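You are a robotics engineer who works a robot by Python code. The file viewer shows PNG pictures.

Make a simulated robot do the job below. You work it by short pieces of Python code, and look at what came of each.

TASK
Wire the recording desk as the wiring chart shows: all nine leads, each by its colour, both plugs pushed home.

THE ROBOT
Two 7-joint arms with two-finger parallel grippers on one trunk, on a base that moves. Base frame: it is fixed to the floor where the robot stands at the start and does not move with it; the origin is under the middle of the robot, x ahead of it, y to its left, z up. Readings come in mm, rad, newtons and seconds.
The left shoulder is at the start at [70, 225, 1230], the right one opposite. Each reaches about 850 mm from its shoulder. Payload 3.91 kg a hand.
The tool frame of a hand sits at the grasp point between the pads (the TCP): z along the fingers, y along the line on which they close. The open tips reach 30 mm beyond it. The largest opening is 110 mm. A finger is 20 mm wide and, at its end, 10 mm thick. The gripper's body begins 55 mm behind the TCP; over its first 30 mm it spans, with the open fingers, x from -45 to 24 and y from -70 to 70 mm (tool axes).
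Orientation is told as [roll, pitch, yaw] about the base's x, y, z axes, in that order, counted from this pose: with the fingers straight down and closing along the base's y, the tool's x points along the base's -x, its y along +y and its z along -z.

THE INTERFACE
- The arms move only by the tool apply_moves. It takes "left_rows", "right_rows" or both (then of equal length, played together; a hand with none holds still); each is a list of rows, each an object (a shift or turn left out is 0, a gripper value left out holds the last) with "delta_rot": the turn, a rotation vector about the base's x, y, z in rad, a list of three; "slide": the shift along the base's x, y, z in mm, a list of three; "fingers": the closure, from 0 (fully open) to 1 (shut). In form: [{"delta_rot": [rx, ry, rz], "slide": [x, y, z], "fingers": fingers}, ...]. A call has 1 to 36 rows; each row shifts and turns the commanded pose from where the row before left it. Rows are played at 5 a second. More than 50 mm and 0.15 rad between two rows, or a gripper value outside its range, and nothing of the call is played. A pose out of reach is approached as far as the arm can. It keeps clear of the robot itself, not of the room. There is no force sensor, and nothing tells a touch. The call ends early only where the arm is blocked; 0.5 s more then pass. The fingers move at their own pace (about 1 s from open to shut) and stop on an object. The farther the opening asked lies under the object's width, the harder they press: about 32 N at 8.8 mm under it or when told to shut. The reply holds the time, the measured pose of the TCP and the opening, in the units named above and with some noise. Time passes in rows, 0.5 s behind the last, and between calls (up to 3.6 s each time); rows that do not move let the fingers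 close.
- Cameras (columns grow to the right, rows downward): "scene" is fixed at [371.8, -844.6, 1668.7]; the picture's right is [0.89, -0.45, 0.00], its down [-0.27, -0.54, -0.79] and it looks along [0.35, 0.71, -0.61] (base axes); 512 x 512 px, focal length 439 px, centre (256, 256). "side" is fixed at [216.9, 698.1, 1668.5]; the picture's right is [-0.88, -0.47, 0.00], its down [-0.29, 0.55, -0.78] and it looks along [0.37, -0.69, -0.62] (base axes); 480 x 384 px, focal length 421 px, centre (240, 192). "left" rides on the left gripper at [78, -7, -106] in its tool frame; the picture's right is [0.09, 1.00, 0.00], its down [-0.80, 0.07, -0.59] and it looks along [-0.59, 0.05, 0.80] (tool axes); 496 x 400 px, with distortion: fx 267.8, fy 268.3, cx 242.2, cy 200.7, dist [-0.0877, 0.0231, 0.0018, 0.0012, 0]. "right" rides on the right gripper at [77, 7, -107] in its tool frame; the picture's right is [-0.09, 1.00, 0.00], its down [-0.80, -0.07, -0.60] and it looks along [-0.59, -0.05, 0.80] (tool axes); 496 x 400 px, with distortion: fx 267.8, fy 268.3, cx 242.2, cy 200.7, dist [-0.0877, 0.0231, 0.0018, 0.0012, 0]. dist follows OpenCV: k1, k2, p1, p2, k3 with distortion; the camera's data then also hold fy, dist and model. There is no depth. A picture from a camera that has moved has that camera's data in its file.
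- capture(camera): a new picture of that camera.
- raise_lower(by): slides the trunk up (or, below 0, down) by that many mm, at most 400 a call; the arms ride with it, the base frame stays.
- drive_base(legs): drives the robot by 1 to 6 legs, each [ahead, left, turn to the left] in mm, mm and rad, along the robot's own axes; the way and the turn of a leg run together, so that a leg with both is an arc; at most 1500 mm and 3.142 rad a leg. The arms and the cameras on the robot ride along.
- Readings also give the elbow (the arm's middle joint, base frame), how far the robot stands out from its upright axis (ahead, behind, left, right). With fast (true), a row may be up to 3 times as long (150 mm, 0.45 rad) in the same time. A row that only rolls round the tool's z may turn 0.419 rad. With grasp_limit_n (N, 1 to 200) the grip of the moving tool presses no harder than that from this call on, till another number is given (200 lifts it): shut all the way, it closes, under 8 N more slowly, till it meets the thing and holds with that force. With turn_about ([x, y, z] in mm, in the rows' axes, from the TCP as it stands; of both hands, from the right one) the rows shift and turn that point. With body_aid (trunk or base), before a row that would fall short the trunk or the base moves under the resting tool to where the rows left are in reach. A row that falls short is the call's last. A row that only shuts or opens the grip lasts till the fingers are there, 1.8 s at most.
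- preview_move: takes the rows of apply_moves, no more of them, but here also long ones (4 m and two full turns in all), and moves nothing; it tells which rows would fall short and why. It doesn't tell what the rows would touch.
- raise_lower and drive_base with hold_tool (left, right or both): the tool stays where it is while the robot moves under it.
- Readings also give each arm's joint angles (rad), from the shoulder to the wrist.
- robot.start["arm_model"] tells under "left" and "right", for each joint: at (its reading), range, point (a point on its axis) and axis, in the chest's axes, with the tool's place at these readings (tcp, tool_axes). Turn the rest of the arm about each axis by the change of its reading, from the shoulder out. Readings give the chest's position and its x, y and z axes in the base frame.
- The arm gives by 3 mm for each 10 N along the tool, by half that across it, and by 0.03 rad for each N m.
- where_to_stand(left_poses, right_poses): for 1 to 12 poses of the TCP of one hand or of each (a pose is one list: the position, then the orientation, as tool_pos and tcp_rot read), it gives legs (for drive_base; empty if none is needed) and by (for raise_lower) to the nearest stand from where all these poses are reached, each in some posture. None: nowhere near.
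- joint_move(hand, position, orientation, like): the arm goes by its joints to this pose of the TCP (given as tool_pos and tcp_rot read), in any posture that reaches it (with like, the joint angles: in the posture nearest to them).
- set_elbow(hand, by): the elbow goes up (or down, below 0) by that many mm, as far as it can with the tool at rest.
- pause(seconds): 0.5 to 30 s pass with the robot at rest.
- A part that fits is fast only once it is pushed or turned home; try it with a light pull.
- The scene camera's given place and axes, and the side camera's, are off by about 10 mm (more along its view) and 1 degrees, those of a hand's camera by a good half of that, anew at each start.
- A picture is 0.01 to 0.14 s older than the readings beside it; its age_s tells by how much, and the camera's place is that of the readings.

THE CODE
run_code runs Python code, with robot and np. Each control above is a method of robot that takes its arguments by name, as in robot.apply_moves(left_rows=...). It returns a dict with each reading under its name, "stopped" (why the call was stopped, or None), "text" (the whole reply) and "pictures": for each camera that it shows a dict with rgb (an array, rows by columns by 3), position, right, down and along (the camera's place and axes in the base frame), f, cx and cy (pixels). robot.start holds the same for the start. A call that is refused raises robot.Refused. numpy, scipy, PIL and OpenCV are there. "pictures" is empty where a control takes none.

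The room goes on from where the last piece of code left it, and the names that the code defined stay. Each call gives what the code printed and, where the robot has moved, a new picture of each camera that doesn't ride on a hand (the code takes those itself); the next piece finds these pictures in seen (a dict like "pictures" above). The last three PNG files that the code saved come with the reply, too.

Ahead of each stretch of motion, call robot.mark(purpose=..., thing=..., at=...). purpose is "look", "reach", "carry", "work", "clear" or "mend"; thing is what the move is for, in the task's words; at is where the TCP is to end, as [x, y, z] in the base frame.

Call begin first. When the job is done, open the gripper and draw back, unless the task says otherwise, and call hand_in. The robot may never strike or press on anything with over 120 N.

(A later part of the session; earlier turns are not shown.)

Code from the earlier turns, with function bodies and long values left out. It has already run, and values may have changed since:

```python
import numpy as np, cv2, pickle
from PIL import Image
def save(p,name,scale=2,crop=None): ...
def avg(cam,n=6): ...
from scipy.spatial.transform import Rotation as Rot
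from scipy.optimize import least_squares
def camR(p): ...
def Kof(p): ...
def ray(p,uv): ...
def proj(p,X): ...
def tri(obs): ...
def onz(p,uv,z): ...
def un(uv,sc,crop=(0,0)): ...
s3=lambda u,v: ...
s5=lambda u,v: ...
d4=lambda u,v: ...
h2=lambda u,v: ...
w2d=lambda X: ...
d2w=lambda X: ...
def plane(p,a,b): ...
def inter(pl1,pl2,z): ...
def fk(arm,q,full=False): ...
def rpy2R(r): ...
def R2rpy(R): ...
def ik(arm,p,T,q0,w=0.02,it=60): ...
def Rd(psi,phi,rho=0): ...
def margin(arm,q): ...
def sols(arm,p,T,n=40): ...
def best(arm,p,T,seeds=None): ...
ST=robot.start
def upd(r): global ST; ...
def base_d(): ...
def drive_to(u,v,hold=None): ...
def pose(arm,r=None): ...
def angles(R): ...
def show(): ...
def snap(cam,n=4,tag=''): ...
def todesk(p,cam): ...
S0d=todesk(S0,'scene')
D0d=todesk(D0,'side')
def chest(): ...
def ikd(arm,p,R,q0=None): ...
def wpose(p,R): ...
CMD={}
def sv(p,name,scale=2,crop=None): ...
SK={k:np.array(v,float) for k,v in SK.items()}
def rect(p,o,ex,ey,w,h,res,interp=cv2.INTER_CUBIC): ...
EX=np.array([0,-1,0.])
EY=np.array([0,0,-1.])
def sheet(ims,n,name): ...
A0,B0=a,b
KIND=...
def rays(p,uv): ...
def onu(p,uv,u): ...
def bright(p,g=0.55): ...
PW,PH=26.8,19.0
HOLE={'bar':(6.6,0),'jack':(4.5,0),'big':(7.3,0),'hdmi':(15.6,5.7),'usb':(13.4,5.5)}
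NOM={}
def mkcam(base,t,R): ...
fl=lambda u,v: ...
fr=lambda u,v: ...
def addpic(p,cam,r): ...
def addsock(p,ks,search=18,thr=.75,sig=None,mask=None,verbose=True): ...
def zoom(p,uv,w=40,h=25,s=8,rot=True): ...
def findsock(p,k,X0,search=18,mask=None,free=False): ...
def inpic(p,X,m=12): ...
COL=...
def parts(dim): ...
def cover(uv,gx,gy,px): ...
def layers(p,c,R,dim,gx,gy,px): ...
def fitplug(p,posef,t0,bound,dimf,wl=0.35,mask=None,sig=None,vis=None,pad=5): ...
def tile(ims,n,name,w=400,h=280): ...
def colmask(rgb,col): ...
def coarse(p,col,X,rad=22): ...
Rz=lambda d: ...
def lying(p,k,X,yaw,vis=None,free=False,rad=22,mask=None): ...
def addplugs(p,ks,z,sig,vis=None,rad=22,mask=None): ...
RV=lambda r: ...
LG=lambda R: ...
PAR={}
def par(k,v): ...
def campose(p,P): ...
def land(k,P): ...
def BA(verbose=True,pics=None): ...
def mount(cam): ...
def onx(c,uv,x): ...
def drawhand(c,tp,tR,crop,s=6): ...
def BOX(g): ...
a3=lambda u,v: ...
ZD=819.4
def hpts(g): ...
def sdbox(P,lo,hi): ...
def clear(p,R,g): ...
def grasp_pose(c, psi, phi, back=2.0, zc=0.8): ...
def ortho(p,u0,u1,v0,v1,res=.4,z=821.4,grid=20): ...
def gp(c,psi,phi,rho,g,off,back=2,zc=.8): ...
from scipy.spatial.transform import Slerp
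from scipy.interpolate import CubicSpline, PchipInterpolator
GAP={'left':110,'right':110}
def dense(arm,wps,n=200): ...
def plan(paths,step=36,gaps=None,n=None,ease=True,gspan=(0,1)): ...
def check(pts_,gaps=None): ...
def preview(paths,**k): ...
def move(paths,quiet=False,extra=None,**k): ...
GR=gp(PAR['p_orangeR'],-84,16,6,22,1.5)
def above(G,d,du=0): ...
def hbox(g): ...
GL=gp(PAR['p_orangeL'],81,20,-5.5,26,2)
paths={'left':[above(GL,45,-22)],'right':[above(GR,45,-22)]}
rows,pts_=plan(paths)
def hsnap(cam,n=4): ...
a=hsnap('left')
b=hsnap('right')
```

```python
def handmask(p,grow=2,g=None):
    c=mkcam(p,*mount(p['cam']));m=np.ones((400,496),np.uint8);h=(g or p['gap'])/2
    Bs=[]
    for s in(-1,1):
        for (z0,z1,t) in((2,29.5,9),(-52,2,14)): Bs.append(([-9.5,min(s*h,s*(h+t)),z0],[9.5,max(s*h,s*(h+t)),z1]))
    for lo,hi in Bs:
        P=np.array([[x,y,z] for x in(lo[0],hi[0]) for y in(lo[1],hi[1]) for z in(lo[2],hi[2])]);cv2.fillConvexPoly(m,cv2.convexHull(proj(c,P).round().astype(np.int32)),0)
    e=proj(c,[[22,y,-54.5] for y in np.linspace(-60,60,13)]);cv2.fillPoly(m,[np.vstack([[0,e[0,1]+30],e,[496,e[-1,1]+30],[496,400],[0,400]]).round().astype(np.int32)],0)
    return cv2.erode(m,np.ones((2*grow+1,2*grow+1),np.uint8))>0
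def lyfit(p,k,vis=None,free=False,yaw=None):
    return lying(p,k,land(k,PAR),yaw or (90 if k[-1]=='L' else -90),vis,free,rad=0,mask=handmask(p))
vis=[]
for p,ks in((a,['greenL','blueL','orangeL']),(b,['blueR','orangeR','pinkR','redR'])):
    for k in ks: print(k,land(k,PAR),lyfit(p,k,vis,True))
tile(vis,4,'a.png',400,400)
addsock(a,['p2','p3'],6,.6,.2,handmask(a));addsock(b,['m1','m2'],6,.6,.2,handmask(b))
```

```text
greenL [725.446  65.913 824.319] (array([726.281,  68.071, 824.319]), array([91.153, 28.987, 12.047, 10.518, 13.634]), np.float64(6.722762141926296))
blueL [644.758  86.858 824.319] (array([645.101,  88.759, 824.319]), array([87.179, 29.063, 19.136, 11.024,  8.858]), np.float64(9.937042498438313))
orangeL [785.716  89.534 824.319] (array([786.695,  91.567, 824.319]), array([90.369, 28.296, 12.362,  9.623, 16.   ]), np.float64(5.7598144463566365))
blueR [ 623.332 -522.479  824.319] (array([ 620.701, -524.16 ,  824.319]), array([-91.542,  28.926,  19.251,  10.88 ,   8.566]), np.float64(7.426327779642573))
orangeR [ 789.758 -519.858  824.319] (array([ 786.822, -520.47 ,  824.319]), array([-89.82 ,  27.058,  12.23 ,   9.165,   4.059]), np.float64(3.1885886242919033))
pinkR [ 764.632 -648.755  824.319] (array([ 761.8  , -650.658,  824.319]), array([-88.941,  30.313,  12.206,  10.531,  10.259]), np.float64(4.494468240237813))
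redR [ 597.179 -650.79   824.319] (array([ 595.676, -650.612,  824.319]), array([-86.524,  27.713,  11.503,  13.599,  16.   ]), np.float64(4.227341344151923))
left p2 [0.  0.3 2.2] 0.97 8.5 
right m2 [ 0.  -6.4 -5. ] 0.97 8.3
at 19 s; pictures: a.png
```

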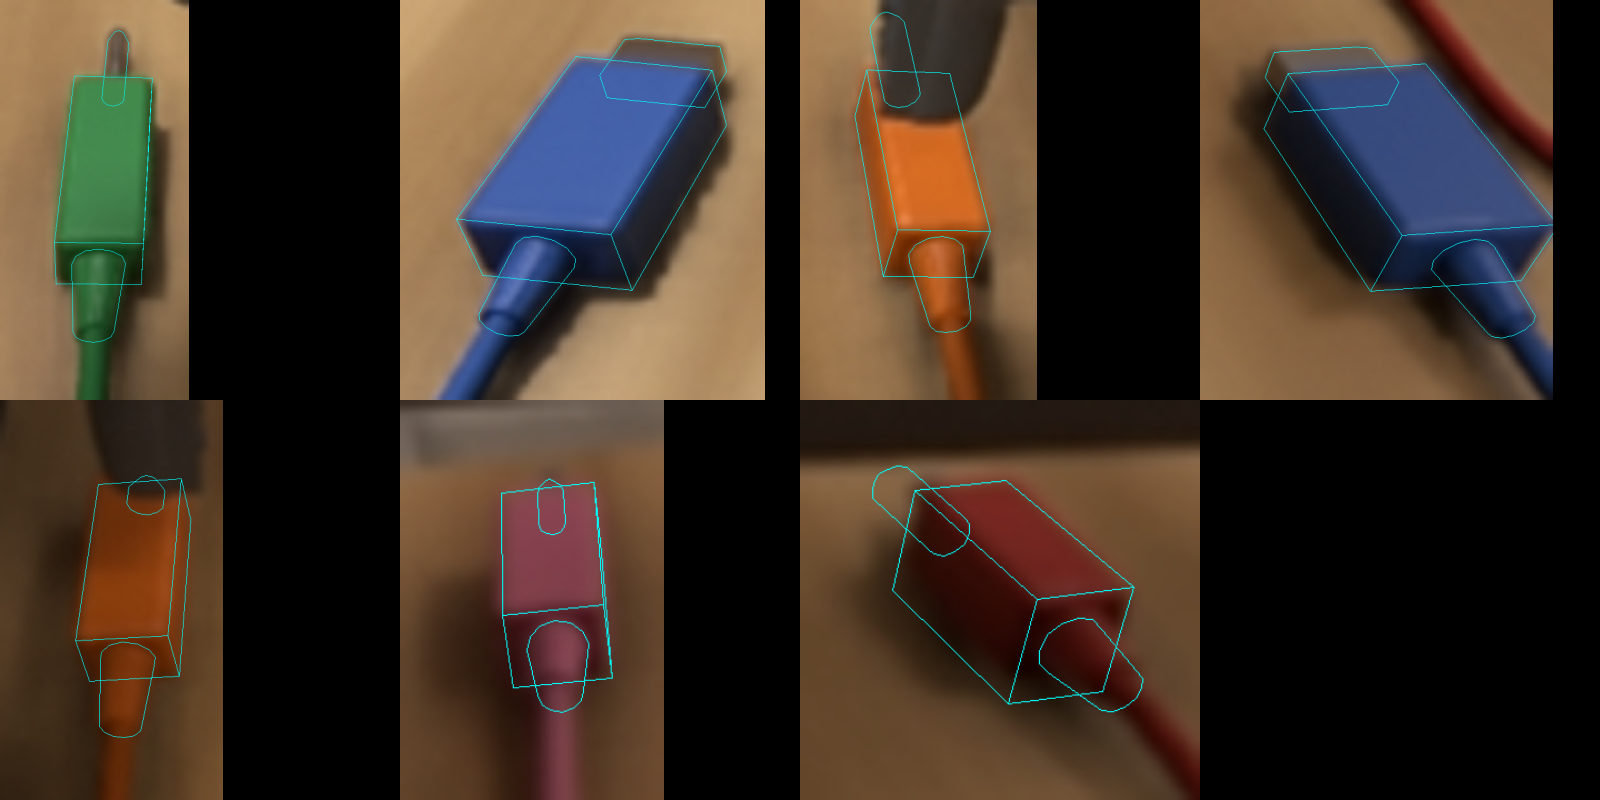

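```python
import inspect
DIM={'bar':[29.4,12.1,9.8,10,5.5,0],'jack':[29.4,12.1,9.8,13.8,3.5,0],'big':[29.4,12.1,9.8,29,6.3,0],'hdmi':[29.4,19.3,10,9.3,14,4.5],'usb':[29.4,19.3,10,11,12,4.5]}
_parts=parts
def parts(dim):
    pin,boot,cab,faces=_parts(dim);boot=boot*[1,.88,.88];return pin,boot,cab,faces
def findsock(p,k,X0,search=18,mask=None,free=False):
    res=.5;im=rect(p,X0,EX,EY,2*search+36,2*search+26,res).astype(np.float32).min(2)
    gx,gy=np.meshgrid((np.arange(68)-33.5)*res,(np.arange(48)-23.5)*res);a,b=HOLE[KIND[k]]
    hole=(gx**2+gy**2<a*a/4) if b==0 else (abs(gx)<a/2)&(abs(gy)<b/2)
    T=cv2.GaussianBlur((((abs(gx)<PW/2)&(abs(gy)<PH/2))&~hole).astype(np.float32),(0,0),1.5)
    m=cv2.matchTemplate(im,T,cv2.TM_CCOEFF_NORMED);_,sc,_,loc=cv2.minMaxLoc(m)
    X=X0+EX*(loc[0]-(m.shape[1]-1)/2)*res+EY*(loc[1]-(m.shape[0]-1)/2)*res
    if search==0: X=np.array(X0)
    c=proj(p,[X+EX*i*17+EY*j*13 for i in(-1,1) for j in(-1,1)]);H,W=p['rgb'].shape[:2]
    x0,y0=np.maximum(np.floor(c.min(0)).astype(int)-3,0);x1,y1=np.minimum(np.ceil(c.max(0)).astype(int)+4,[W,H])
    if x1-x0<6 or y1-y0<6: return None
    ss=4 if (x1-x0)*(y1-y0)<2000 else 2
    gx,gy=np.meshgrid((np.arange((x1-x0)*ss)+.5)/ss-.5+x0,(np.arange((y1-y0)*ss)+.5)/ss-.5+y0)
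    Q=onu(p,np.c_[gx.ravel(),gy.ravel()],X[0])-X;qx=(Q@EX).reshape(gx.shape);qy=(Q@EY).reshape(gx.shape)
    pxx=np.hypot(*np.gradient(qx)).mean();pxy=np.hypot(*np.gradient(qy)).mean()
    dn=lambda A:A.reshape(A.shape[0]//ss,ss,A.shape[1]//ss,ss).mean((1,3))
    rgb=p['rgb'][y0:y1,x0:x1].astype(float);I=rgb.mean(2)
    w=(abs(dn(qx))<16)&(dn(qy)<12.5)&(dn(qy)>-10.8);n0=w.sum()
    if mask is not None: w&=mask[y0:y1,x0:x1]
    if w.sum()<20: return None
    con=max(10,np.percentile(I[w],90)-np.percentile(I[w],10))
    S=lambda d,px:np.clip(.5+d/(1.5*px),0,1)
    def f(t):
        x=qx-t[0];y=qy-t[1];aa,bb,pw,ph=(a,b,PW,PH) if not free else t[3:7]
        pl=S(pw/2-abs(x),pxx)*S(ph/2-abs(y),pxy);ho=S(aa/2-np.hypot(x,y),(pxx+pxy)/2) if b==0 else S(aa/2-abs(x),pxx)*S(bb/2-abs(y),pxy)
        pl=dn(cv2.GaussianBlur(pl,(0,0),t[2]*ss));ho=dn(cv2.GaussianBlur(ho,(0,0),t[2]*ss))
        A=np.stack([pl[w],ho[w],np.ones(w.sum()),(pl*dn(x))[w],(pl*dn(y))[w]],1);co=np.linalg.lstsq(A,I[w],rcond=None)[0]
        return (A@co-I[w])/con*100
    t0=np.array([0,0,.7]+([a,b,PW,PH] if free else []))+1e-3;d=np.array([3.5,3.5,.55]+([2]*4 if free else []))
    r=least_squares(f,t0,bounds=(t0-d,t0+d),loss='soft_l1',f_scale=8,jac='3-point',max_nfev=25)
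    Xf=X+EX*r.x[0]+EY*r.x[1]
    return dict(X=Xf,uv=proj(p,Xf)[0],sc=sc,rms=np.sqrt(np.mean(r.fun**2)),t=r.x,vis=w.sum()/n0)
for p,ks in((a,['p2','p3']),(b,['m1','m2'])):
    for k in ks: print(k,findsock(p,k,SK[k],10,handmask(p),True))
addsock(a,['p2','p3'],10,.6,.2,handmask(a));addsock(b,['m1','m2'],10,.6,.2,handmask(b))
def addlying(p,ks,sig=.25,vis=None):
    for k in ks:
        X,t,e=lyfit(p,k,vis);p['obs'][k]=(proj(p,X)[0],sig);print(k,(X-land(k,PAR)).round(1),t.round(1),round(e,1));p.setdefault('yaw',{})[k]=t[0]
addlying(a,['greenL','blueL']);addlying(a,['orangeL'],.4);addlying(b,['blueR','pinkR','redR']);addlying(b,['orangeR'],.4)
BA(2)
for k in('orangeL','orangeR'):print(land(k,PAR))
for p in(a,b): print('vis-cmd',p['vp']-p['cmd'][0],LG(p['vR']@p['cmd'][1].T)*1000,'read-cmd',p['tp']-p['cmd'][0],'cam-cmd',p['cp']-p['cmd'][0])
```

```text
p2 {'X': array([814.386,  65.653, 850.469]), 'uv': array([152.093, 121.612]), 'sc': 0.9661557674407959, 'rms': np.float64(5.730578341324597), 't': array([-0.165,  0.187,  0.558,  6.622,  1.981, 26.083, 18.311]), 'vis': np.float64(1.0)}
p3 {'X': array([814.524,  11.323, 850.35 ]), 'uv': array([113.787,  29.02 ]), 'sc': 0.8868637084960938, 'rms': np.float64(6.280328887034486), 't': array([ 0.151,  0.285,  0.571,  6.783,  1.981, 25.845, 18.27 ]), 'vis': np.float64(1.0)}
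m1 {'X': array([ 815.746, -452.895,  843.157]), 'uv': array([343.778,  43.431]), 'sc': 0.9746007323265076, 'rms': np.float64(5.348544962927388), 't': array([ 0.061, -0.02 ,  0.716,  5.283,  1.981, 27.237, 19.497]), 'vis': np.float64(1.0)}
m2 {'X': array([ 815.973, -536.436,  843.117]), 'uv': array([308.77 , 164.686]), 'sc': 0.966049313545227, 'rms': np.float64(6.01982414760824), 't': array([ 0.009,  0.03 ,  0.782,  8.296,  1.981, 27.955, 19.827]), 'vis': np.float64(1.0)}
left p2 [0.  0.3 2.2] 0.97 8.5 
left p3 [0.  0.8 2. ] 0.89 10.4 
right m1 [ 0.  -3.  -4.9] 0.97 6.9 
right m2 [ 0.  -6.4 -4.9] 0.97 8.4 
greenL [0.8 2.3 0. ] [91.1] 6.6
blueL [0.  2.3 0. ] [87.3] 9.6
orangeL [1.  2.6 0. ] [90.2] 5.8
blueR [-3.  -1.9  0. ] [-91.8] 7.3
pinkR [-2.8 -2.2  0. ] [-88.8] 4.3
redR [-3.2 -2.3  0. ] [-90.5] 4.9
orangeR [-3.  -1.6  0. ] [-89.9] 3.3
it 5 cost 119 n 328
m_left [-8.54  1.74 -1.99  9.16 -3.73 -5.61] [0.23 0.16 0.68 1.07 1.61 1.07]
m_right [-3.52  4.26  5.28 -1.15 -7.47 -5.97] [0.21 0.22 0.69 0.93 1.39 1.07]
c_scene [  4.1    4.87 -13.4    0.92  -1.89  -2.82] [1.94 1.24 2.12 1.19 1.97 1.12]
c_side [ 2.17  3.65  0.67 -6.95  5.14  5.88] [2.48 1.22 2.56 1.49 2.53 1.13]
zp [825.69] [0.8]
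line [814.09 849.1  849.29 969.35  -0.66] [0.48 0.57 0.81 0.76 0.98]
grip [  9.13  28.36  21.96 -63.4   25.6   46.63] [0.13 0.7  0.72 0.9  0.36 0.66]
left 0 5 rms 0.09 [ 0.   0.3  1.2 -0.3 -0.6 -0.3] []
right 1 17 rms 0.13 [-0.3  0.5 -0.2  0.7  0.5 -0.2] []
left 4 13 rms 0.04 [-0.3  0.  -0.5 -0.7  0.7 -1.8] []
right 5 11 rms 0.05 [-0.7  0.4 -1.2 -0.4 -1.4 -1.3] []
left 6 1 rms 0.06 [-0.3  1.1 -0.2 -0.2 -1.3  0.1] []
right 7 9 rms 0.14 [-0.3  0.1 -0.2  1.2 -1.6  0.6] []
left 8 5 rms 0.06 [-0.5 -0.1 -1.  -1.3 -0.  -0.1] []
right 9 6 rms 0.09 [ 0.3  0.8 -0.5  0.7 -2.5 -0.1] []
scene None 36 rms 0.09  []
side None 29 rms 0.1  []
[784.992  89.52  825.69 ]
[ 787.77  -519.655  825.69 ]
vis-cmd [ 0.286 -1.438 -1.39 ] [1.558 1.624 0.508] read-cmd [ 0.758 -1.321 -0.361] cam-cmd [ 1.872  0.011 -0.749]
vis-cmd [-0.542  0.221 -0.468] [ 1.074  1.272 -1.715] read-cmd [-0.848 -0.585  0.064] cam-cmd [-2.348 -0.379 -0.84 ]
at 19 s; pictures: none, as the robot has not moved
```

```python
ZD=float(PAR['zp'][0])-5
GL=gp(PAR['p_orangeL'],82,20,-5.5,26,2,back=3);GR=gp(PAR['p_orangeR'],-84,16,6,22,1.3,back=3)
print(clear(*GL,26),clear(*GR,22))
move({'left':[above(GL,28,-4),above(GL,13)],'right':[above(GR,28,-4),above(GR,13)]},step=14)
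a=hsnap('left');b=hsnap('right')
def both(a,b,name='a.png',s=4,crop=(150,140,350,340)):
    Image.fromarray(np.hstack([cv2.resize(((p['rgb'][::-1,::-1][crop[1]:crop[3],crop[0]:crop[2]]/255.)**.8*255).astype(np.uint8),None,fx=s,fy=s,interpolation=cv2.INTER_CUBIC) for p in(a,b)])).save(name)
both(a,b)
addsock(a,['p2','p3'],6,.6,.25,handmask(a));addsock(b,['m1','m2'],6,.6,.25,handmask(b))
addlying(a,['greenL','blueL','orangeL']);addlying(b,['blueR','orangeR'])
BA(1)
for p,k in((a,'orangeL'),(b,'orangeR')): print('vis-cmd',p['vp']-p['cmd'][0],LG(p['vR']@p['cmd'][1].T)*1000,'read-cmd',p['tp']-p['cmd'][0],'cam-cmd',p['cp']-p['cmd'][0],'plug in tool',(land(k,PAR)-p['vp'])@p['vR'])
```

```text
{'fing': (np.float64(8.8), 'lowdev'), 'body': (np.float64(7.8), 'lowdev'), 'tipz': np.float64(0.8), 'bodyz': np.float64(71.3)} {'fing': (np.float64(7.2), 'lowdev'), 'body': (np.float64(8.4), 'shelf'), 'tipz': np.float64(0.8), 'bodyz': np.float64(73.5)}
left rows 4 at [775.9  73.  866.9] err [-1.  -1.1 -0.4] [ 5.  3. -4.] gap 25.8 q [ 0.84  0.17 -0.38  0.69 -0.18 -1.38  1.79] t 21.3
right rows 4 at [ 779.1 -506.4  867.6] err [-1.6  0.2  0.1] [-2.  4. -1.] gap 22.6 q [ 0.87  0.15 -0.29  0.63 -0.19 -1.35  1.76] t 21.3
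left p2 [ 0.  -0.   1.6] 0.89 10.3 
left p3 [ 0.  -0.   1.4] 0.83 11.6 
right m1 [ 0.  -1.   0.6] 0.96 7.8 
right m2 [ 0.  -0.8  0.8] 0.45 4.1 REJ
greenL [0.2 1.5 0. ] [91.1] 7.5
blueL [-0.3  1.3  0. ] [88.3] 8.6
orangeL [0.6 1.7 0. ] [90.] 5.3
blueR [ 4.8 -2.8  0. ] [-106.] 3.2
orangeR [ 0.1 -1.5  0. ] [-89.4] 3.4
it 10 cost 231 n 356
m_left [-8.54  1.69 -2.56  8.81 -2.81 -5.87] [0.22 0.15 0.64 1.03 1.5  1.02]
m_right [-3.5   4.41  4.73 -0.23 -6.94 -4.96] [0.21 0.21 0.65 0.9  1.32 1.01]
c_scene [  3.91   3.29 -11.97   0.97  -1.38  -2.61] [1.9  1.2  2.09 1.18 1.95 1.06]
c_side [ 2.34  4.72  1.93 -7.12  5.9   5.98] [2.44 1.15 2.53 1.48 2.52 1.07]
zp [825.61] [0.73]
line [814.43 849.54 849.08 969.37  -0.8 ] [0.38 0.5  0.74 0.71 0.85]
grip [  9.14  27.99  21.91 -63.85  25.66  46.73] [0.13 0.68 0.7  0.87 0.36 0.65]
vis-cmd [-0.355 -1.809 -1.245] [ 3.464  4.327 -2.914] read-cmd [-0.993 -1.099 -0.42 ] cam-cmd [ 0.709 -1.966  0.324] plug in tool [-3.342 -2.232 44.728]
vis-cmd [-2.424  1.578  1.173] [ 0.403  3.415 -4.863] read-cmd [-1.647  0.198  0.066] cam-cmd [-1.231 -0.496 -0.007] plug in tool [-3.722  3.062 46.44 ]
at 21 s; pictures: scene, side, a.png
```

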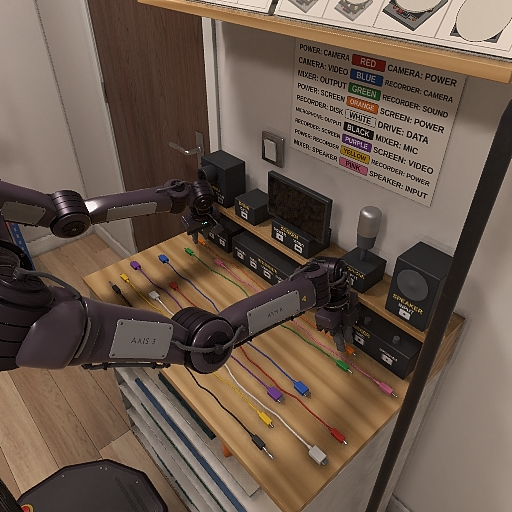

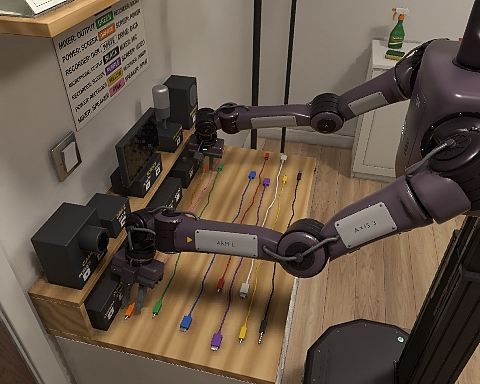

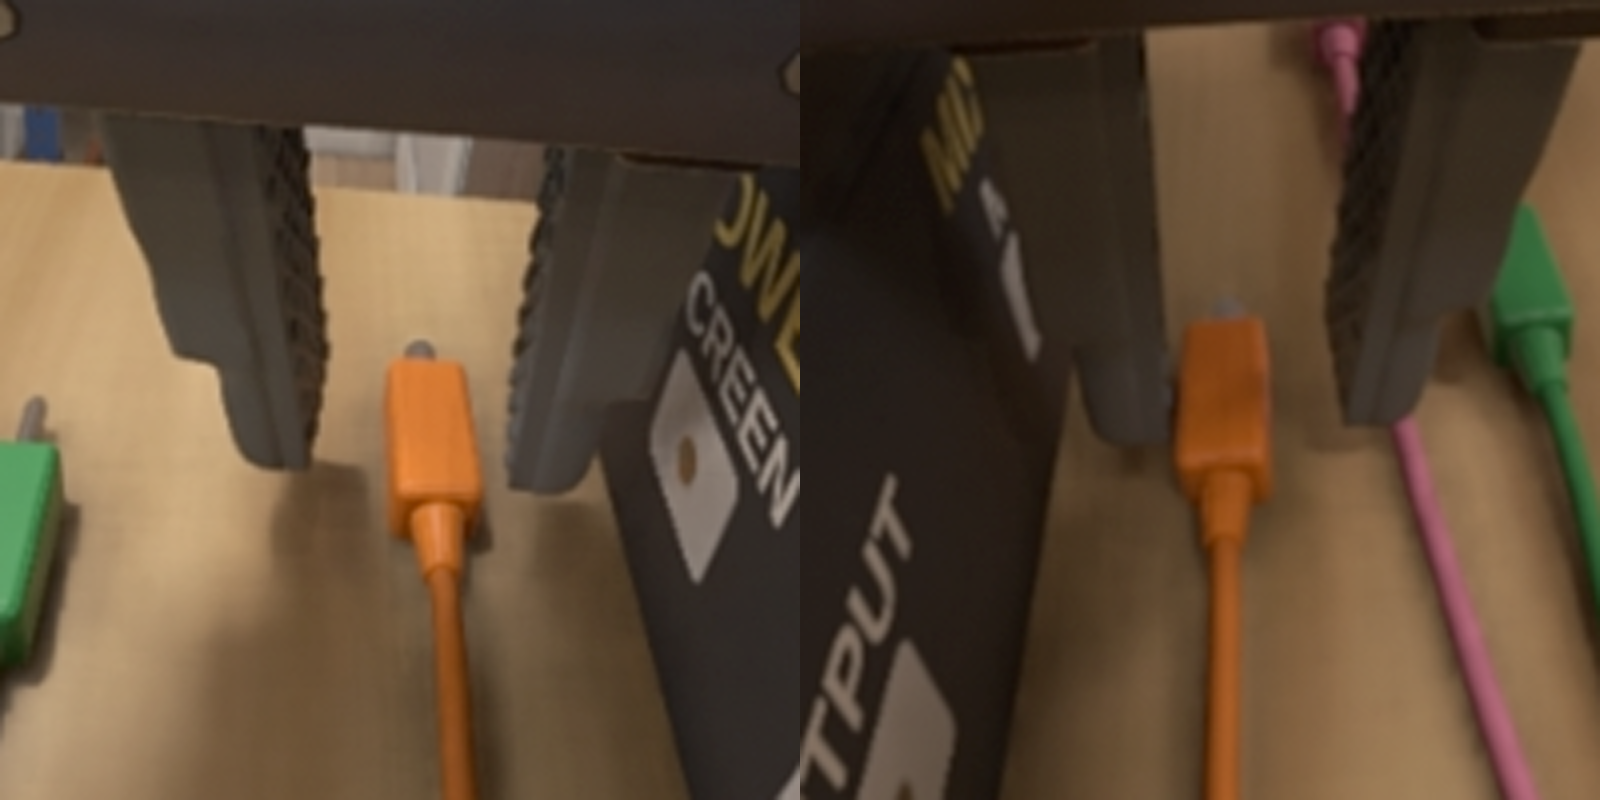

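```python
b['obs'].pop('blueR');BA(0)
for p,k in((a,'orangeL'),(b,'orangeR')): print('vis-cmd',p['vp']-p['cmd'][0],LG(p['vR']@p['cmd'][1].T)*1000,'plug in tool',(land(k,PAR)-p['vp'])@p['vR'])
print(PAR['zp'],PAR['m_left'],PAR['m_right'],PAR['grip'])
GL2=(GL[0]+[0.3,0.5,-0.3],GL[1]);GR2=(GR[0]+[1.6,0,-0.9],GR[1])
move({'left':[above(GL2,7),GL2],'right':[above(GR2,8),GR2]},n=3)
def grip(**g):
    r=upd(robot.apply_moves(**{a+'_rows':[{'fingers':float(np.clip(1-x/110,0,1))}] for a,x in g.items()}))
    for a,x in g.items(): GAP[a]=x;print(a,'gap',ST[a+'_finger_gap'],'err',(pose(a)[0]-CMD[a][0]).round(1),'t',ST['time'])
a1=hsnap('left');b1=hsnap('right');both(a1,b1,'a.png')
```

```text
vis-cmd [-0.413 -1.782 -0.807] [ 3.511  4.365 -2.763] plug in tool [-3.236 -2.264 44.536]
vis-cmd [-1.518  0.602 -0.286] [-0.992  3.014  0.189] plug in tool [-2.569  2.763 43.966]
[826.198] [-8.457  1.738 -2.28   9.11  -4.003 -5.624] [-3.441  4.248  4.978 -1.257 -7.76  -5.943] [  9.134  28.117  22.079 -63.75   25.574  46.588]
left rows 3 at [780.3  78.6 854.6] err [ 1.3 -0.3 -0.3] [ 5.  3. -4.] gap 25.8 q [ 0.87  0.16 -0.39  0.6  -0.16 -1.32  1.78] t 22.5
right rows 3 at [ 784.7 -509.7  854.5] err [0.7 0.3 0.3] [-2.  4. -1.] gap 22.6 q [ 0.92  0.13 -0.31  0.5  -0.16 -1.27  1.74] t 22.5
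at 23 s; pictures: scene, side, a.png
```

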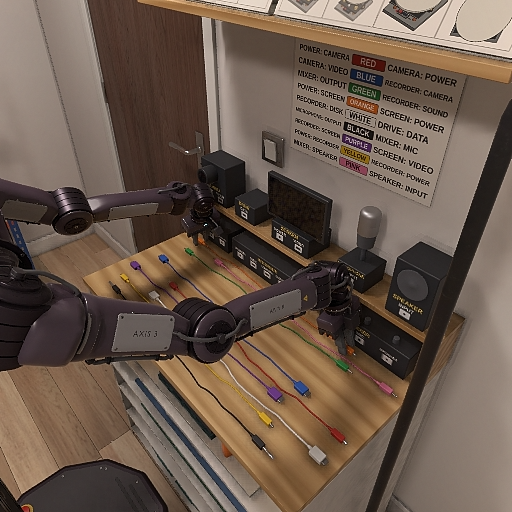

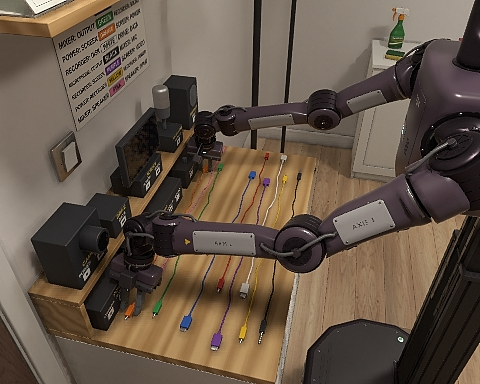

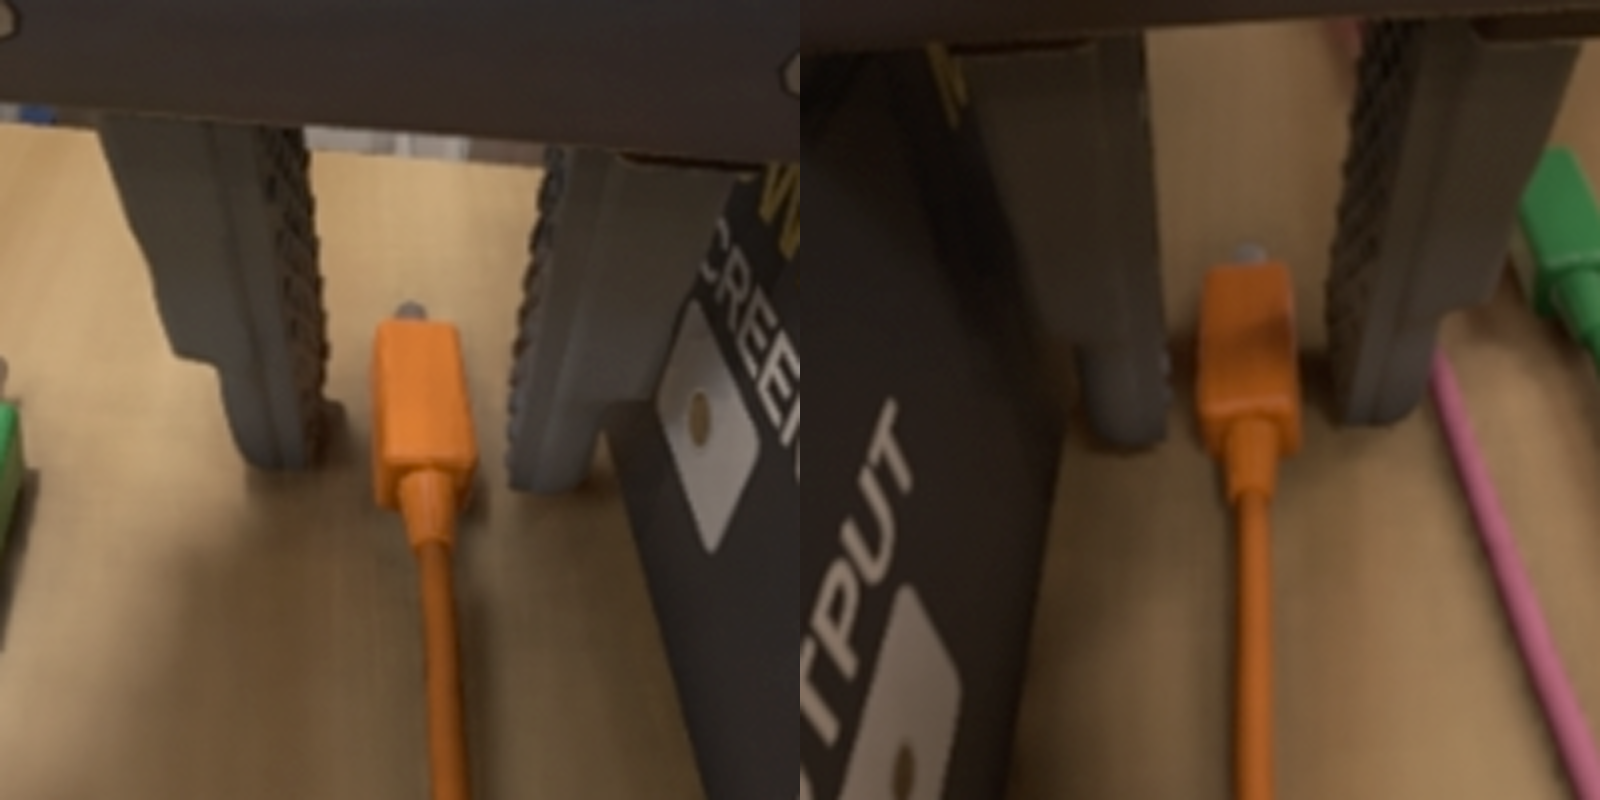

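```python
addsock(a1,['p2','p3'],6,.6,.25,handmask(a1));addsock(b1,['m1'],6,.6,.25,handmask(b1))
addlying(a1,['orangeL']);addlying(b1,['orangeR','greenR'])
b1['obs'].pop('greenR')
BA(1);ZD=float(PAR['zp'][0])-5
for p,k,g in((a1,'orangeL',26),(b1,'orangeR',22)):
    print('vis-cmd',p['vp']-p['cmd'][0],LG(p['vR']@p['cmd'][1].T)*1000,'plug in tool',(land(k,PAR)-p['vp'])@p['vR'],clear(p['vp'],p['vR'],g))
    print([(p['vp']+p['vR']@[10,s*g/2,30])[2]-ZD for s in(-1,1)])
for nm,G in(('L',[gp(PAR['p_orangeL'],82,20,-r,16,2,back=2,zc=0) for r in(4,3,2)]),('R',[gp(PAR['p_orangeR'],-83,16,r,16,2,back=2,zc=0) for r in(4,3,2)])):
    for g in G: print(nm,g[0],clear(*g,22))
print(tri([(A0,a3(700,482))]*1+[(A0,a3(700,482))]) if 0 else '')
```

```text
left p2 [0.  1.6 0. ] 0.77 10.1 
left p3 [ 0.   1.3 -0.1] 0.77 9.7 
right m1 [0.  0.8 1. ] 0.94 11.0 
orangeL [-0.1  1.6  0. ] [89.9] 5.1
orangeR [0.7 0.5 0. ] [-89.2] 4.8
greenR [0.9 0.2 0. ] [-87.4] 4.8
it 5 cost 150 n 376
m_left [-8.43  1.72 -2.46  8.95 -3.94 -5.88] [0.22 0.15 0.62 1.01 1.45 1.  ]
m_right [-3.41  4.2   4.78 -1.49 -7.71 -6.28] [0.2  0.21 0.63 0.9  1.28 0.98]
c_scene [  4.18   4.52 -12.66   1.15  -1.85  -2.59] [1.87 1.19 2.07 1.17 1.94 1.02]
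c_side [ 1.94  4.02  1.42 -7.07  4.98  5.89] [2.42 1.13 2.51 1.48 2.5  1.03]
zp [826.4] [0.69]
line [814.03 849.08 850.05 970.15  -0.7 ] [0.34 0.47 0.7  0.68 0.78]
grip [  9.14  27.98  22.19 -64.    25.53  46.51] [0.13 0.67 0.71 0.86 0.36 0.65]
vis-cmd [ 1.093 -0.71  -0.707] [ 3.201  3.054 -4.323] plug in tool [-1.967 -0.573 30.469] {'fing': (np.float64(7.4), 'lowdev'), 'body': (np.float64(6.5), 'lowdev'), 'tipz': np.float64(-0.8), 'bodyz': np.float64(69.7)}
[np.float64(2.4800697357818535), np.float64(0.07805774956204914)]
vis-cmd [ 0.462  1.311 -0.163] [-1.093  3.054 -0.013] plug in tool [-3.207 -0.601 29.771] {'fing': (np.float64(5.2), 'lowdev'), 'body': (np.float64(6.1), 'shelf'), 'tipz': np.float64(-0.9), 'bodyz': np.float64(71.9)}
[np.float64(0.09543206662897319), np.float64(2.3260844196579455)]
L [779.564  79.732 854.19 ] {'fing': (np.float64(9.8), 'lowdev'), 'body': (np.float64(5.2), 'lens'), 'tipz': np.float64(-0.2), 'bodyz': np.float64(71.2)}
L [780.05   79.663 853.91 ] {'fing': (np.float64(9.3), 'lowdev'), 'body': (np.float64(4.4), 'lowdev'), 'tipz': np.float64(-0.2), 'bodyz': np.float64(72.0)}
L [780.537  79.595 853.62 ] {'fing': (np.float64(8.8), 'lowdev'), 'body': (np.float64(3.1), 'lowdev'), 'tipz': np.float64(-0.1), 'bodyz': np.float64(72.7)}
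R [ 782.789 -511.114  854.173] {'fing': (np.float64(6.7), 'lowdev'), 'body': (np.float64(5.6), 'shelf'), 'tipz': np.float64(-0.2), 'bodyz': np.float64(74.0)}
R [ 783.288 -511.052  853.893] {'fing': (np.float64(6.2), 'lowdev'), 'body': (np.float64(4.2), 'shelf'), 'tipz': np.float64(-0.2), 'bodyz': np.float64(74.7)}
R [ 783.787 -510.991  853.604] {'fing': (np.float64(5.6), 'lowdev'), 'body': (np.float64(2.2), 'shelf'), 'tipz': np.float64(-0.1), 'bodyz': np.float64(75.5)}
at 23 s; pictures: none, as the robot has not moved
```

```python
grip(left=0,right=0)
a2=hsnap('left');b2=hsnap('right');both(a2,b2,'a.png')
```

```text
left gap 12.1 err [-0.  -0.4  1.2] t 23.3
right gap 12.0 err [0.5 0.1 0.8] t 23.3
at 23 s; pictures: scene, side, a.png
```

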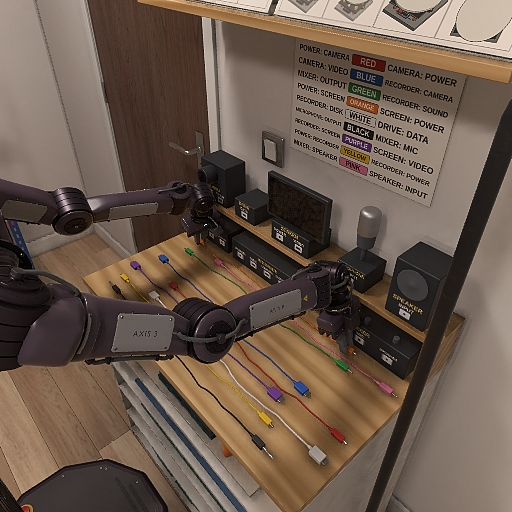

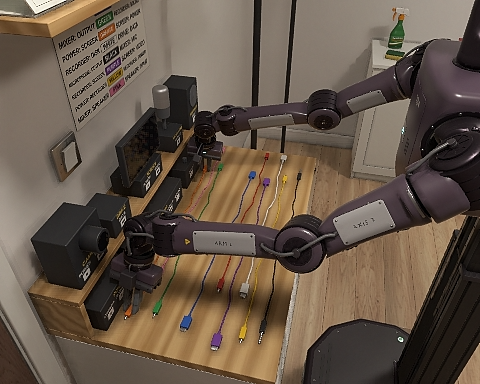

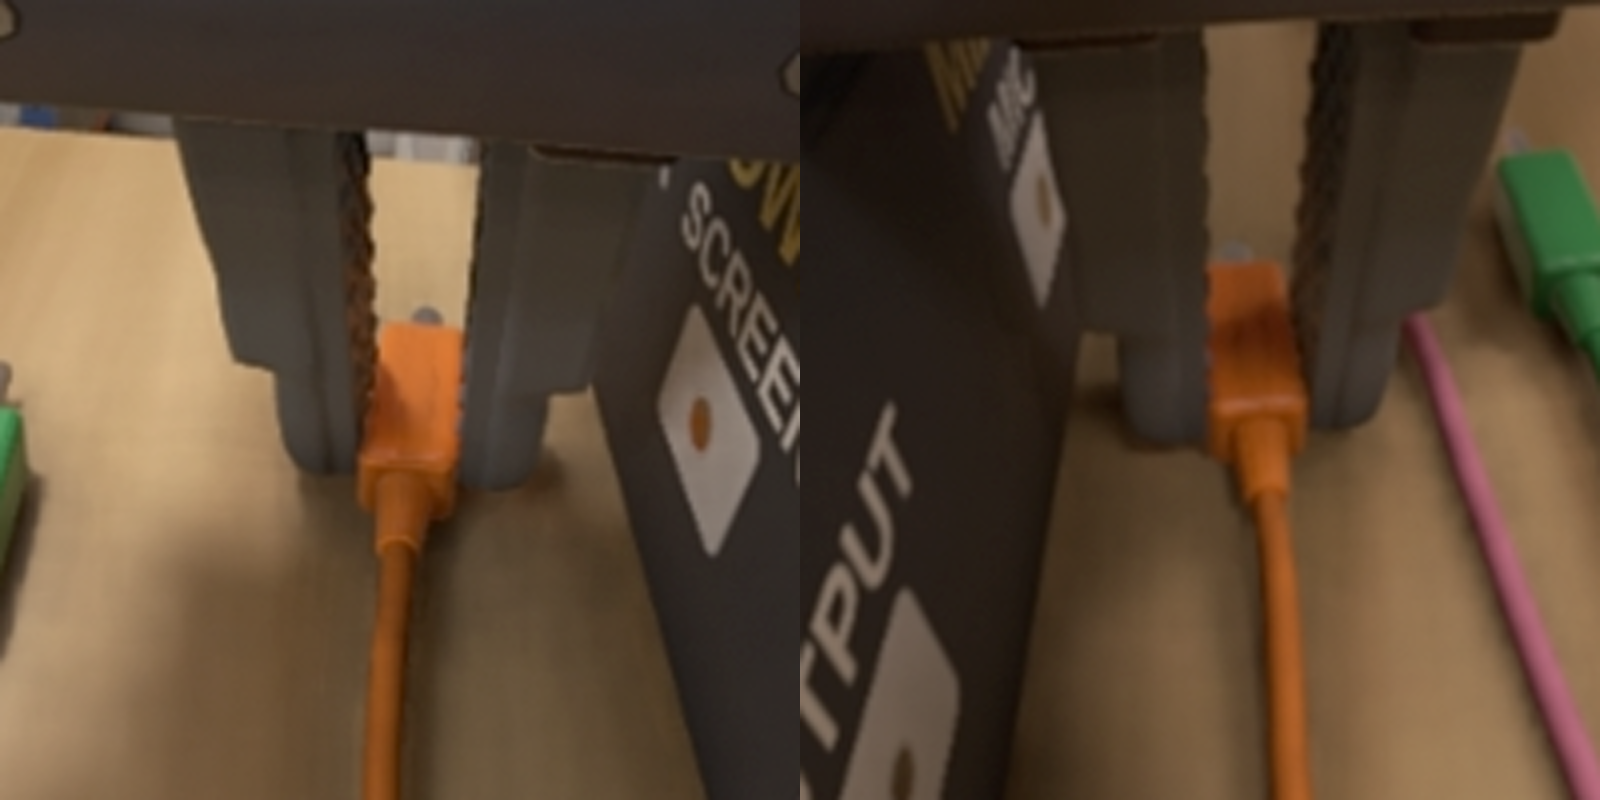

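```python
HELD={}
def toolcam(p): return mkcam(p,*mount(p['cam']))
def Rtp(phi,yaw=0): return Rd(0,phi).T@Rz(yaw)
def inhand(p,col,c0,phi0,vis=None,mode='ray',wl=None):
    # fit in tool frame; mode 'ray': depth along the line of sight is held
    c=toolcam(p);dim=DIM[COL[col]];d=np.array(c0)-c['position'];d/=np.linalg.norm(d);e1=np.cross([0,1,0],d);e1/=np.linalg.norm(e1);e2=np.array([0,1.,0])
    m=handmask(p,1)
    # the fingers lie beside the plug: only hide what is outside the gap
    if mode=='ray': pf=lambda t:(c0+e1*t[0]+e2*t[1],Rtp(phi0+t[2],t[3]));n=4;bd=[6,2.5,15,6]
    elif mode=='fixphi': pf=lambda t:(c0+e1*t[0]+e2*t[1],Rtp(phi0,t[2]));n=3;bd=[6,2.5,6]
    else: pf=lambda t:(c0+e1*t[0]+e2*t[1]+d*t[4],Rtp(phi0+t[2],t[3]));n=5;bd=[6,2.5,15,6,8]
    t,e=fitplug(c,pf,np.zeros(n),bd,lambda t:dim,mask=m,vis=vis,wl=wl or (1 if col=='black' else .5))
    return pf(t)[0],t,e
def ongrasp(p,col,phi,c0,vis=None,dz=0):
    c1,t,e=inhand(p,col,np.array(c0,float),phi,vis,'fixphi');o=mount(p['cam'])[0]
    ow=p['vp']+p['vR']@o;dw=p['vR']@(c1-o);s=(PAR['zp'][0]+dz-ow[2])/dw[2];c2=o+(c1-o)*s
    print(p['cam'],'centre in tool',c2.round(2),'yaw',t[2].round(1),'rms',round(e,1),'depth change',round((s-1)*np.linalg.norm(c1-o),2))
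    HELD[p['cam']]=dict(col=col,c=c2,phi=phi,yaw=t[2],ref=p);return c2
addsock(a2,['p2','p3'],6,.6,.25,handmask(a2));addsock(b2,['m1','m2'],6,.6,.25,handmask(b2))
BA(0);vis=[]
for p,phi in((a2,20),(b2,16)):
    print('vis-cmd',p['vp']-p['cmd'][0],LG(p['vR']@p['cmd'][1].T)*1000)
    c=ongrasp(p,'orange',phi,[-2.5,0,30],vis,.4);print(inhand(p,'orange',c,phi,vis,'ray'),inhand(p,'orange',c,phi,vis,'free'))
tile(vis,6,'a.png',260,460)
```

```text
left p2 [0.  1.1 0.4] 0.9 10.0 
left p3 [0.  0.9 0.3] 0.76 9.4 
right m1 [0.  0.6 0.7] 0.95 10.6 
right m2 [0.  1.7 0.9] 0.76 4.8 
vis-cmd [ 0.583 -0.716  0.408] [ 4.232  3.899 -4.28 ]
left centre in tool [-1.46  0.09 30.78] yaw -1.0 rms 8.6 depth change 0.21
(array([-1.565,  0.068, 30.725]), array([-0.121, -0.022,  0.916, -0.898]), np.float64(8.709160452653737)) (array([-2.714,  0.174, 32.864]), array([-0.173,  0.001,  0.077, -0.956,  2.429]), np.float64(8.698813399422072))
vis-cmd [0.379 1.06  0.203] [-1.186  3.331 -0.059]
right centre in tool [-3.46 -0.28 29.64] yaw 0.4 rms 7.0 depth change 0.17
(array([-3.393, -0.399, 29.679]), array([ 0.083, -0.119, -1.527,  0.242]), np.float64(6.930174964561312)) (array([-7.347, -1.116, 36.449]), array([ 0.083, -0.249, -5.857,  0.627,  7.862]), np.float64(6.867150231341925))
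at 23 s; pictures: a.png
```

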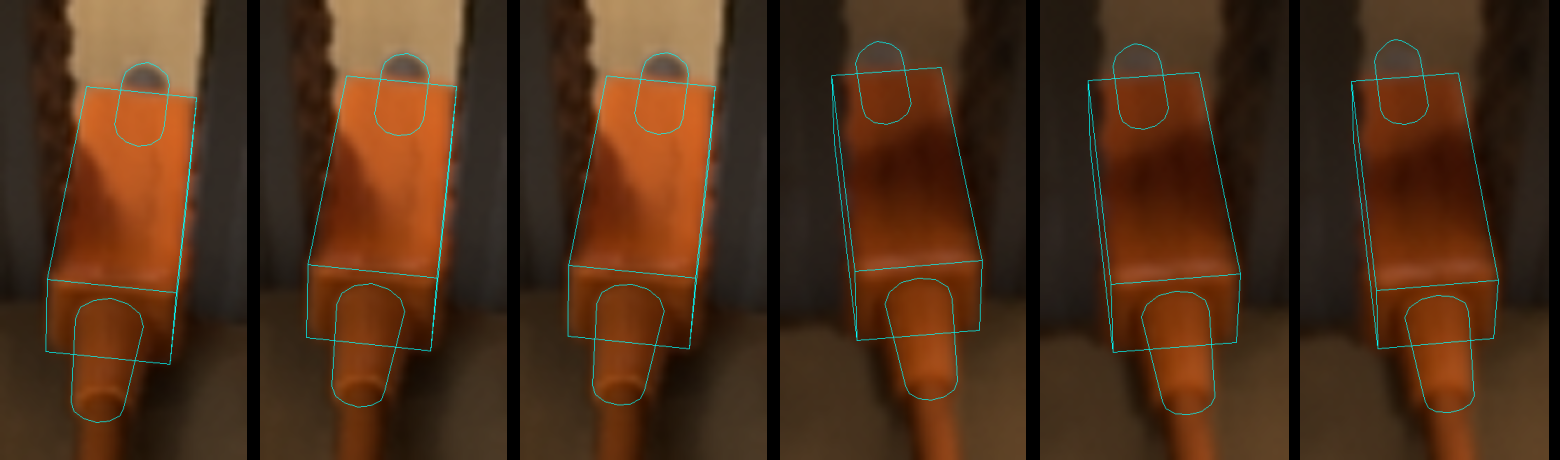

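```python
def tipt(arm):
    h=HELD[arm];d=DIM[COL[h['col']]];return h['c']+Rtp(h['phi'],h['yaw'])[:,0]*(15+d[3])
def atsock(arm,k,stand,dv=0,dz=0):
    h=HELD[arm];R=Rd(0.04-h['yaw']*h.get('useyaw',0),h['phi']);return SK[k]+[-stand,dv,dz]-R@tipt(arm),R
def viaplug(arm,c,psi,rho=0):
    h=HELD[arm];R=Rd(psi,h['phi'],rho);return np.array(c,float)-R@h['c'],R
PLf=atsock('left','p2',18);PRf=atsock('right','scr_pow',18)
paths={'left':[viaplug('left',[778,86,842],78,-5),viaplug('left',[770,78,856],45,-2),PLf],
       'right':[viaplug('right',[782,-505,850],-80,6),viaplug('right',[772,-440,920],-60,3),viaplug('right',[785,-300,968],-20),PRf]}
preview(paths,step=30)
robot.mark(purpose='carry',thing='orange lead',at=d2w(PLf[0]).tolist())
```

```text
left 19 fing (np.float64(21.3), 'lowdev') body (np.float64(7.5), 'lowdev') tipz 1.0 bodyz 70.3
right 19 fing (np.float64(16.5), 'lowdev') body (np.float64(6.8), 'shelf') tipz 0.3 bodyz 71.9
every row is in reach
at 23 s; pictures: scene, side
```

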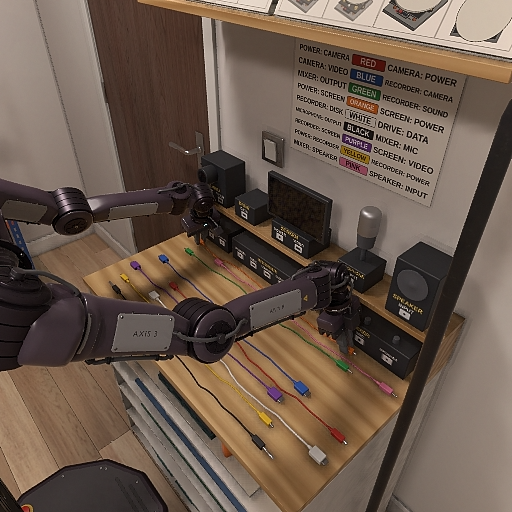

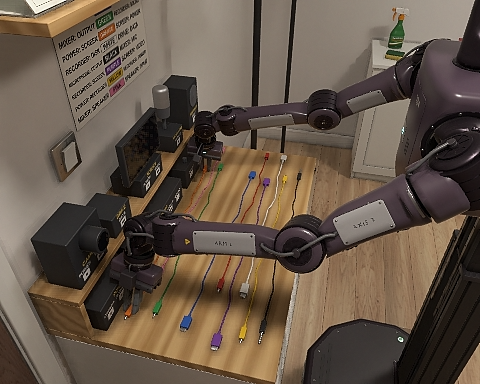

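```python
move(paths,step=30)
a=hsnap('left');b=hsnap('right')
def wide(a,b,name='a.png',s=3,crop=(0,130,496,400)):
    Image.fromarray(np.vstack([cv2.resize(((p['rgb'][::-1,::-1][crop[1]:crop[3],crop[0]:crop[2]]/255.)**.8*255).astype(np.uint8),None,fx=s,fy=s,interpolation=cv2.INTER_CUBIC) for p in(a,b)])).save(name)
wide(a,b)
def fixed(name='f.png',s=3,n=3):
    global SF,DF
    SF=mkcam(snap('scene',n),S0d['position'],camR(S0d));DF=mkcam(snap('side',n),D0d['position'],camR(D0d))
    A=cv2.resize(SF['rgb'][170:490,100:440],None,fx=s,fy=s,interpolation=cv2.INTER_CUBIC);B=cv2.resize(DF['rgb'][64:384,60:330],None,fx=s,fy=s,interpolation=cv2.INTER_CUBIC)
    Image.fromarray(np.hstack([A,B])).save(name)
fixed()
```

```text
left rows 19 at [757.7  65.2 877.7] err [-1.1 -0.9 -1. ] [-6.  3.  2.] gap 12.1 q [ 0.71  0.37 -0.29  0.96 -0.96 -1.02  1.05] t 28.3
right rows 19 at [ 794.  -209.9  998.7] err [-0.5 -0.6  0.8] [-2. -8. -5.] gap 12.0 q [ 1.11 -0.2  -0.36  0.58 -0.69 -1.36  1.07] t 28.3
at 28 s; pictures: scene, side, a.png, f.png
```

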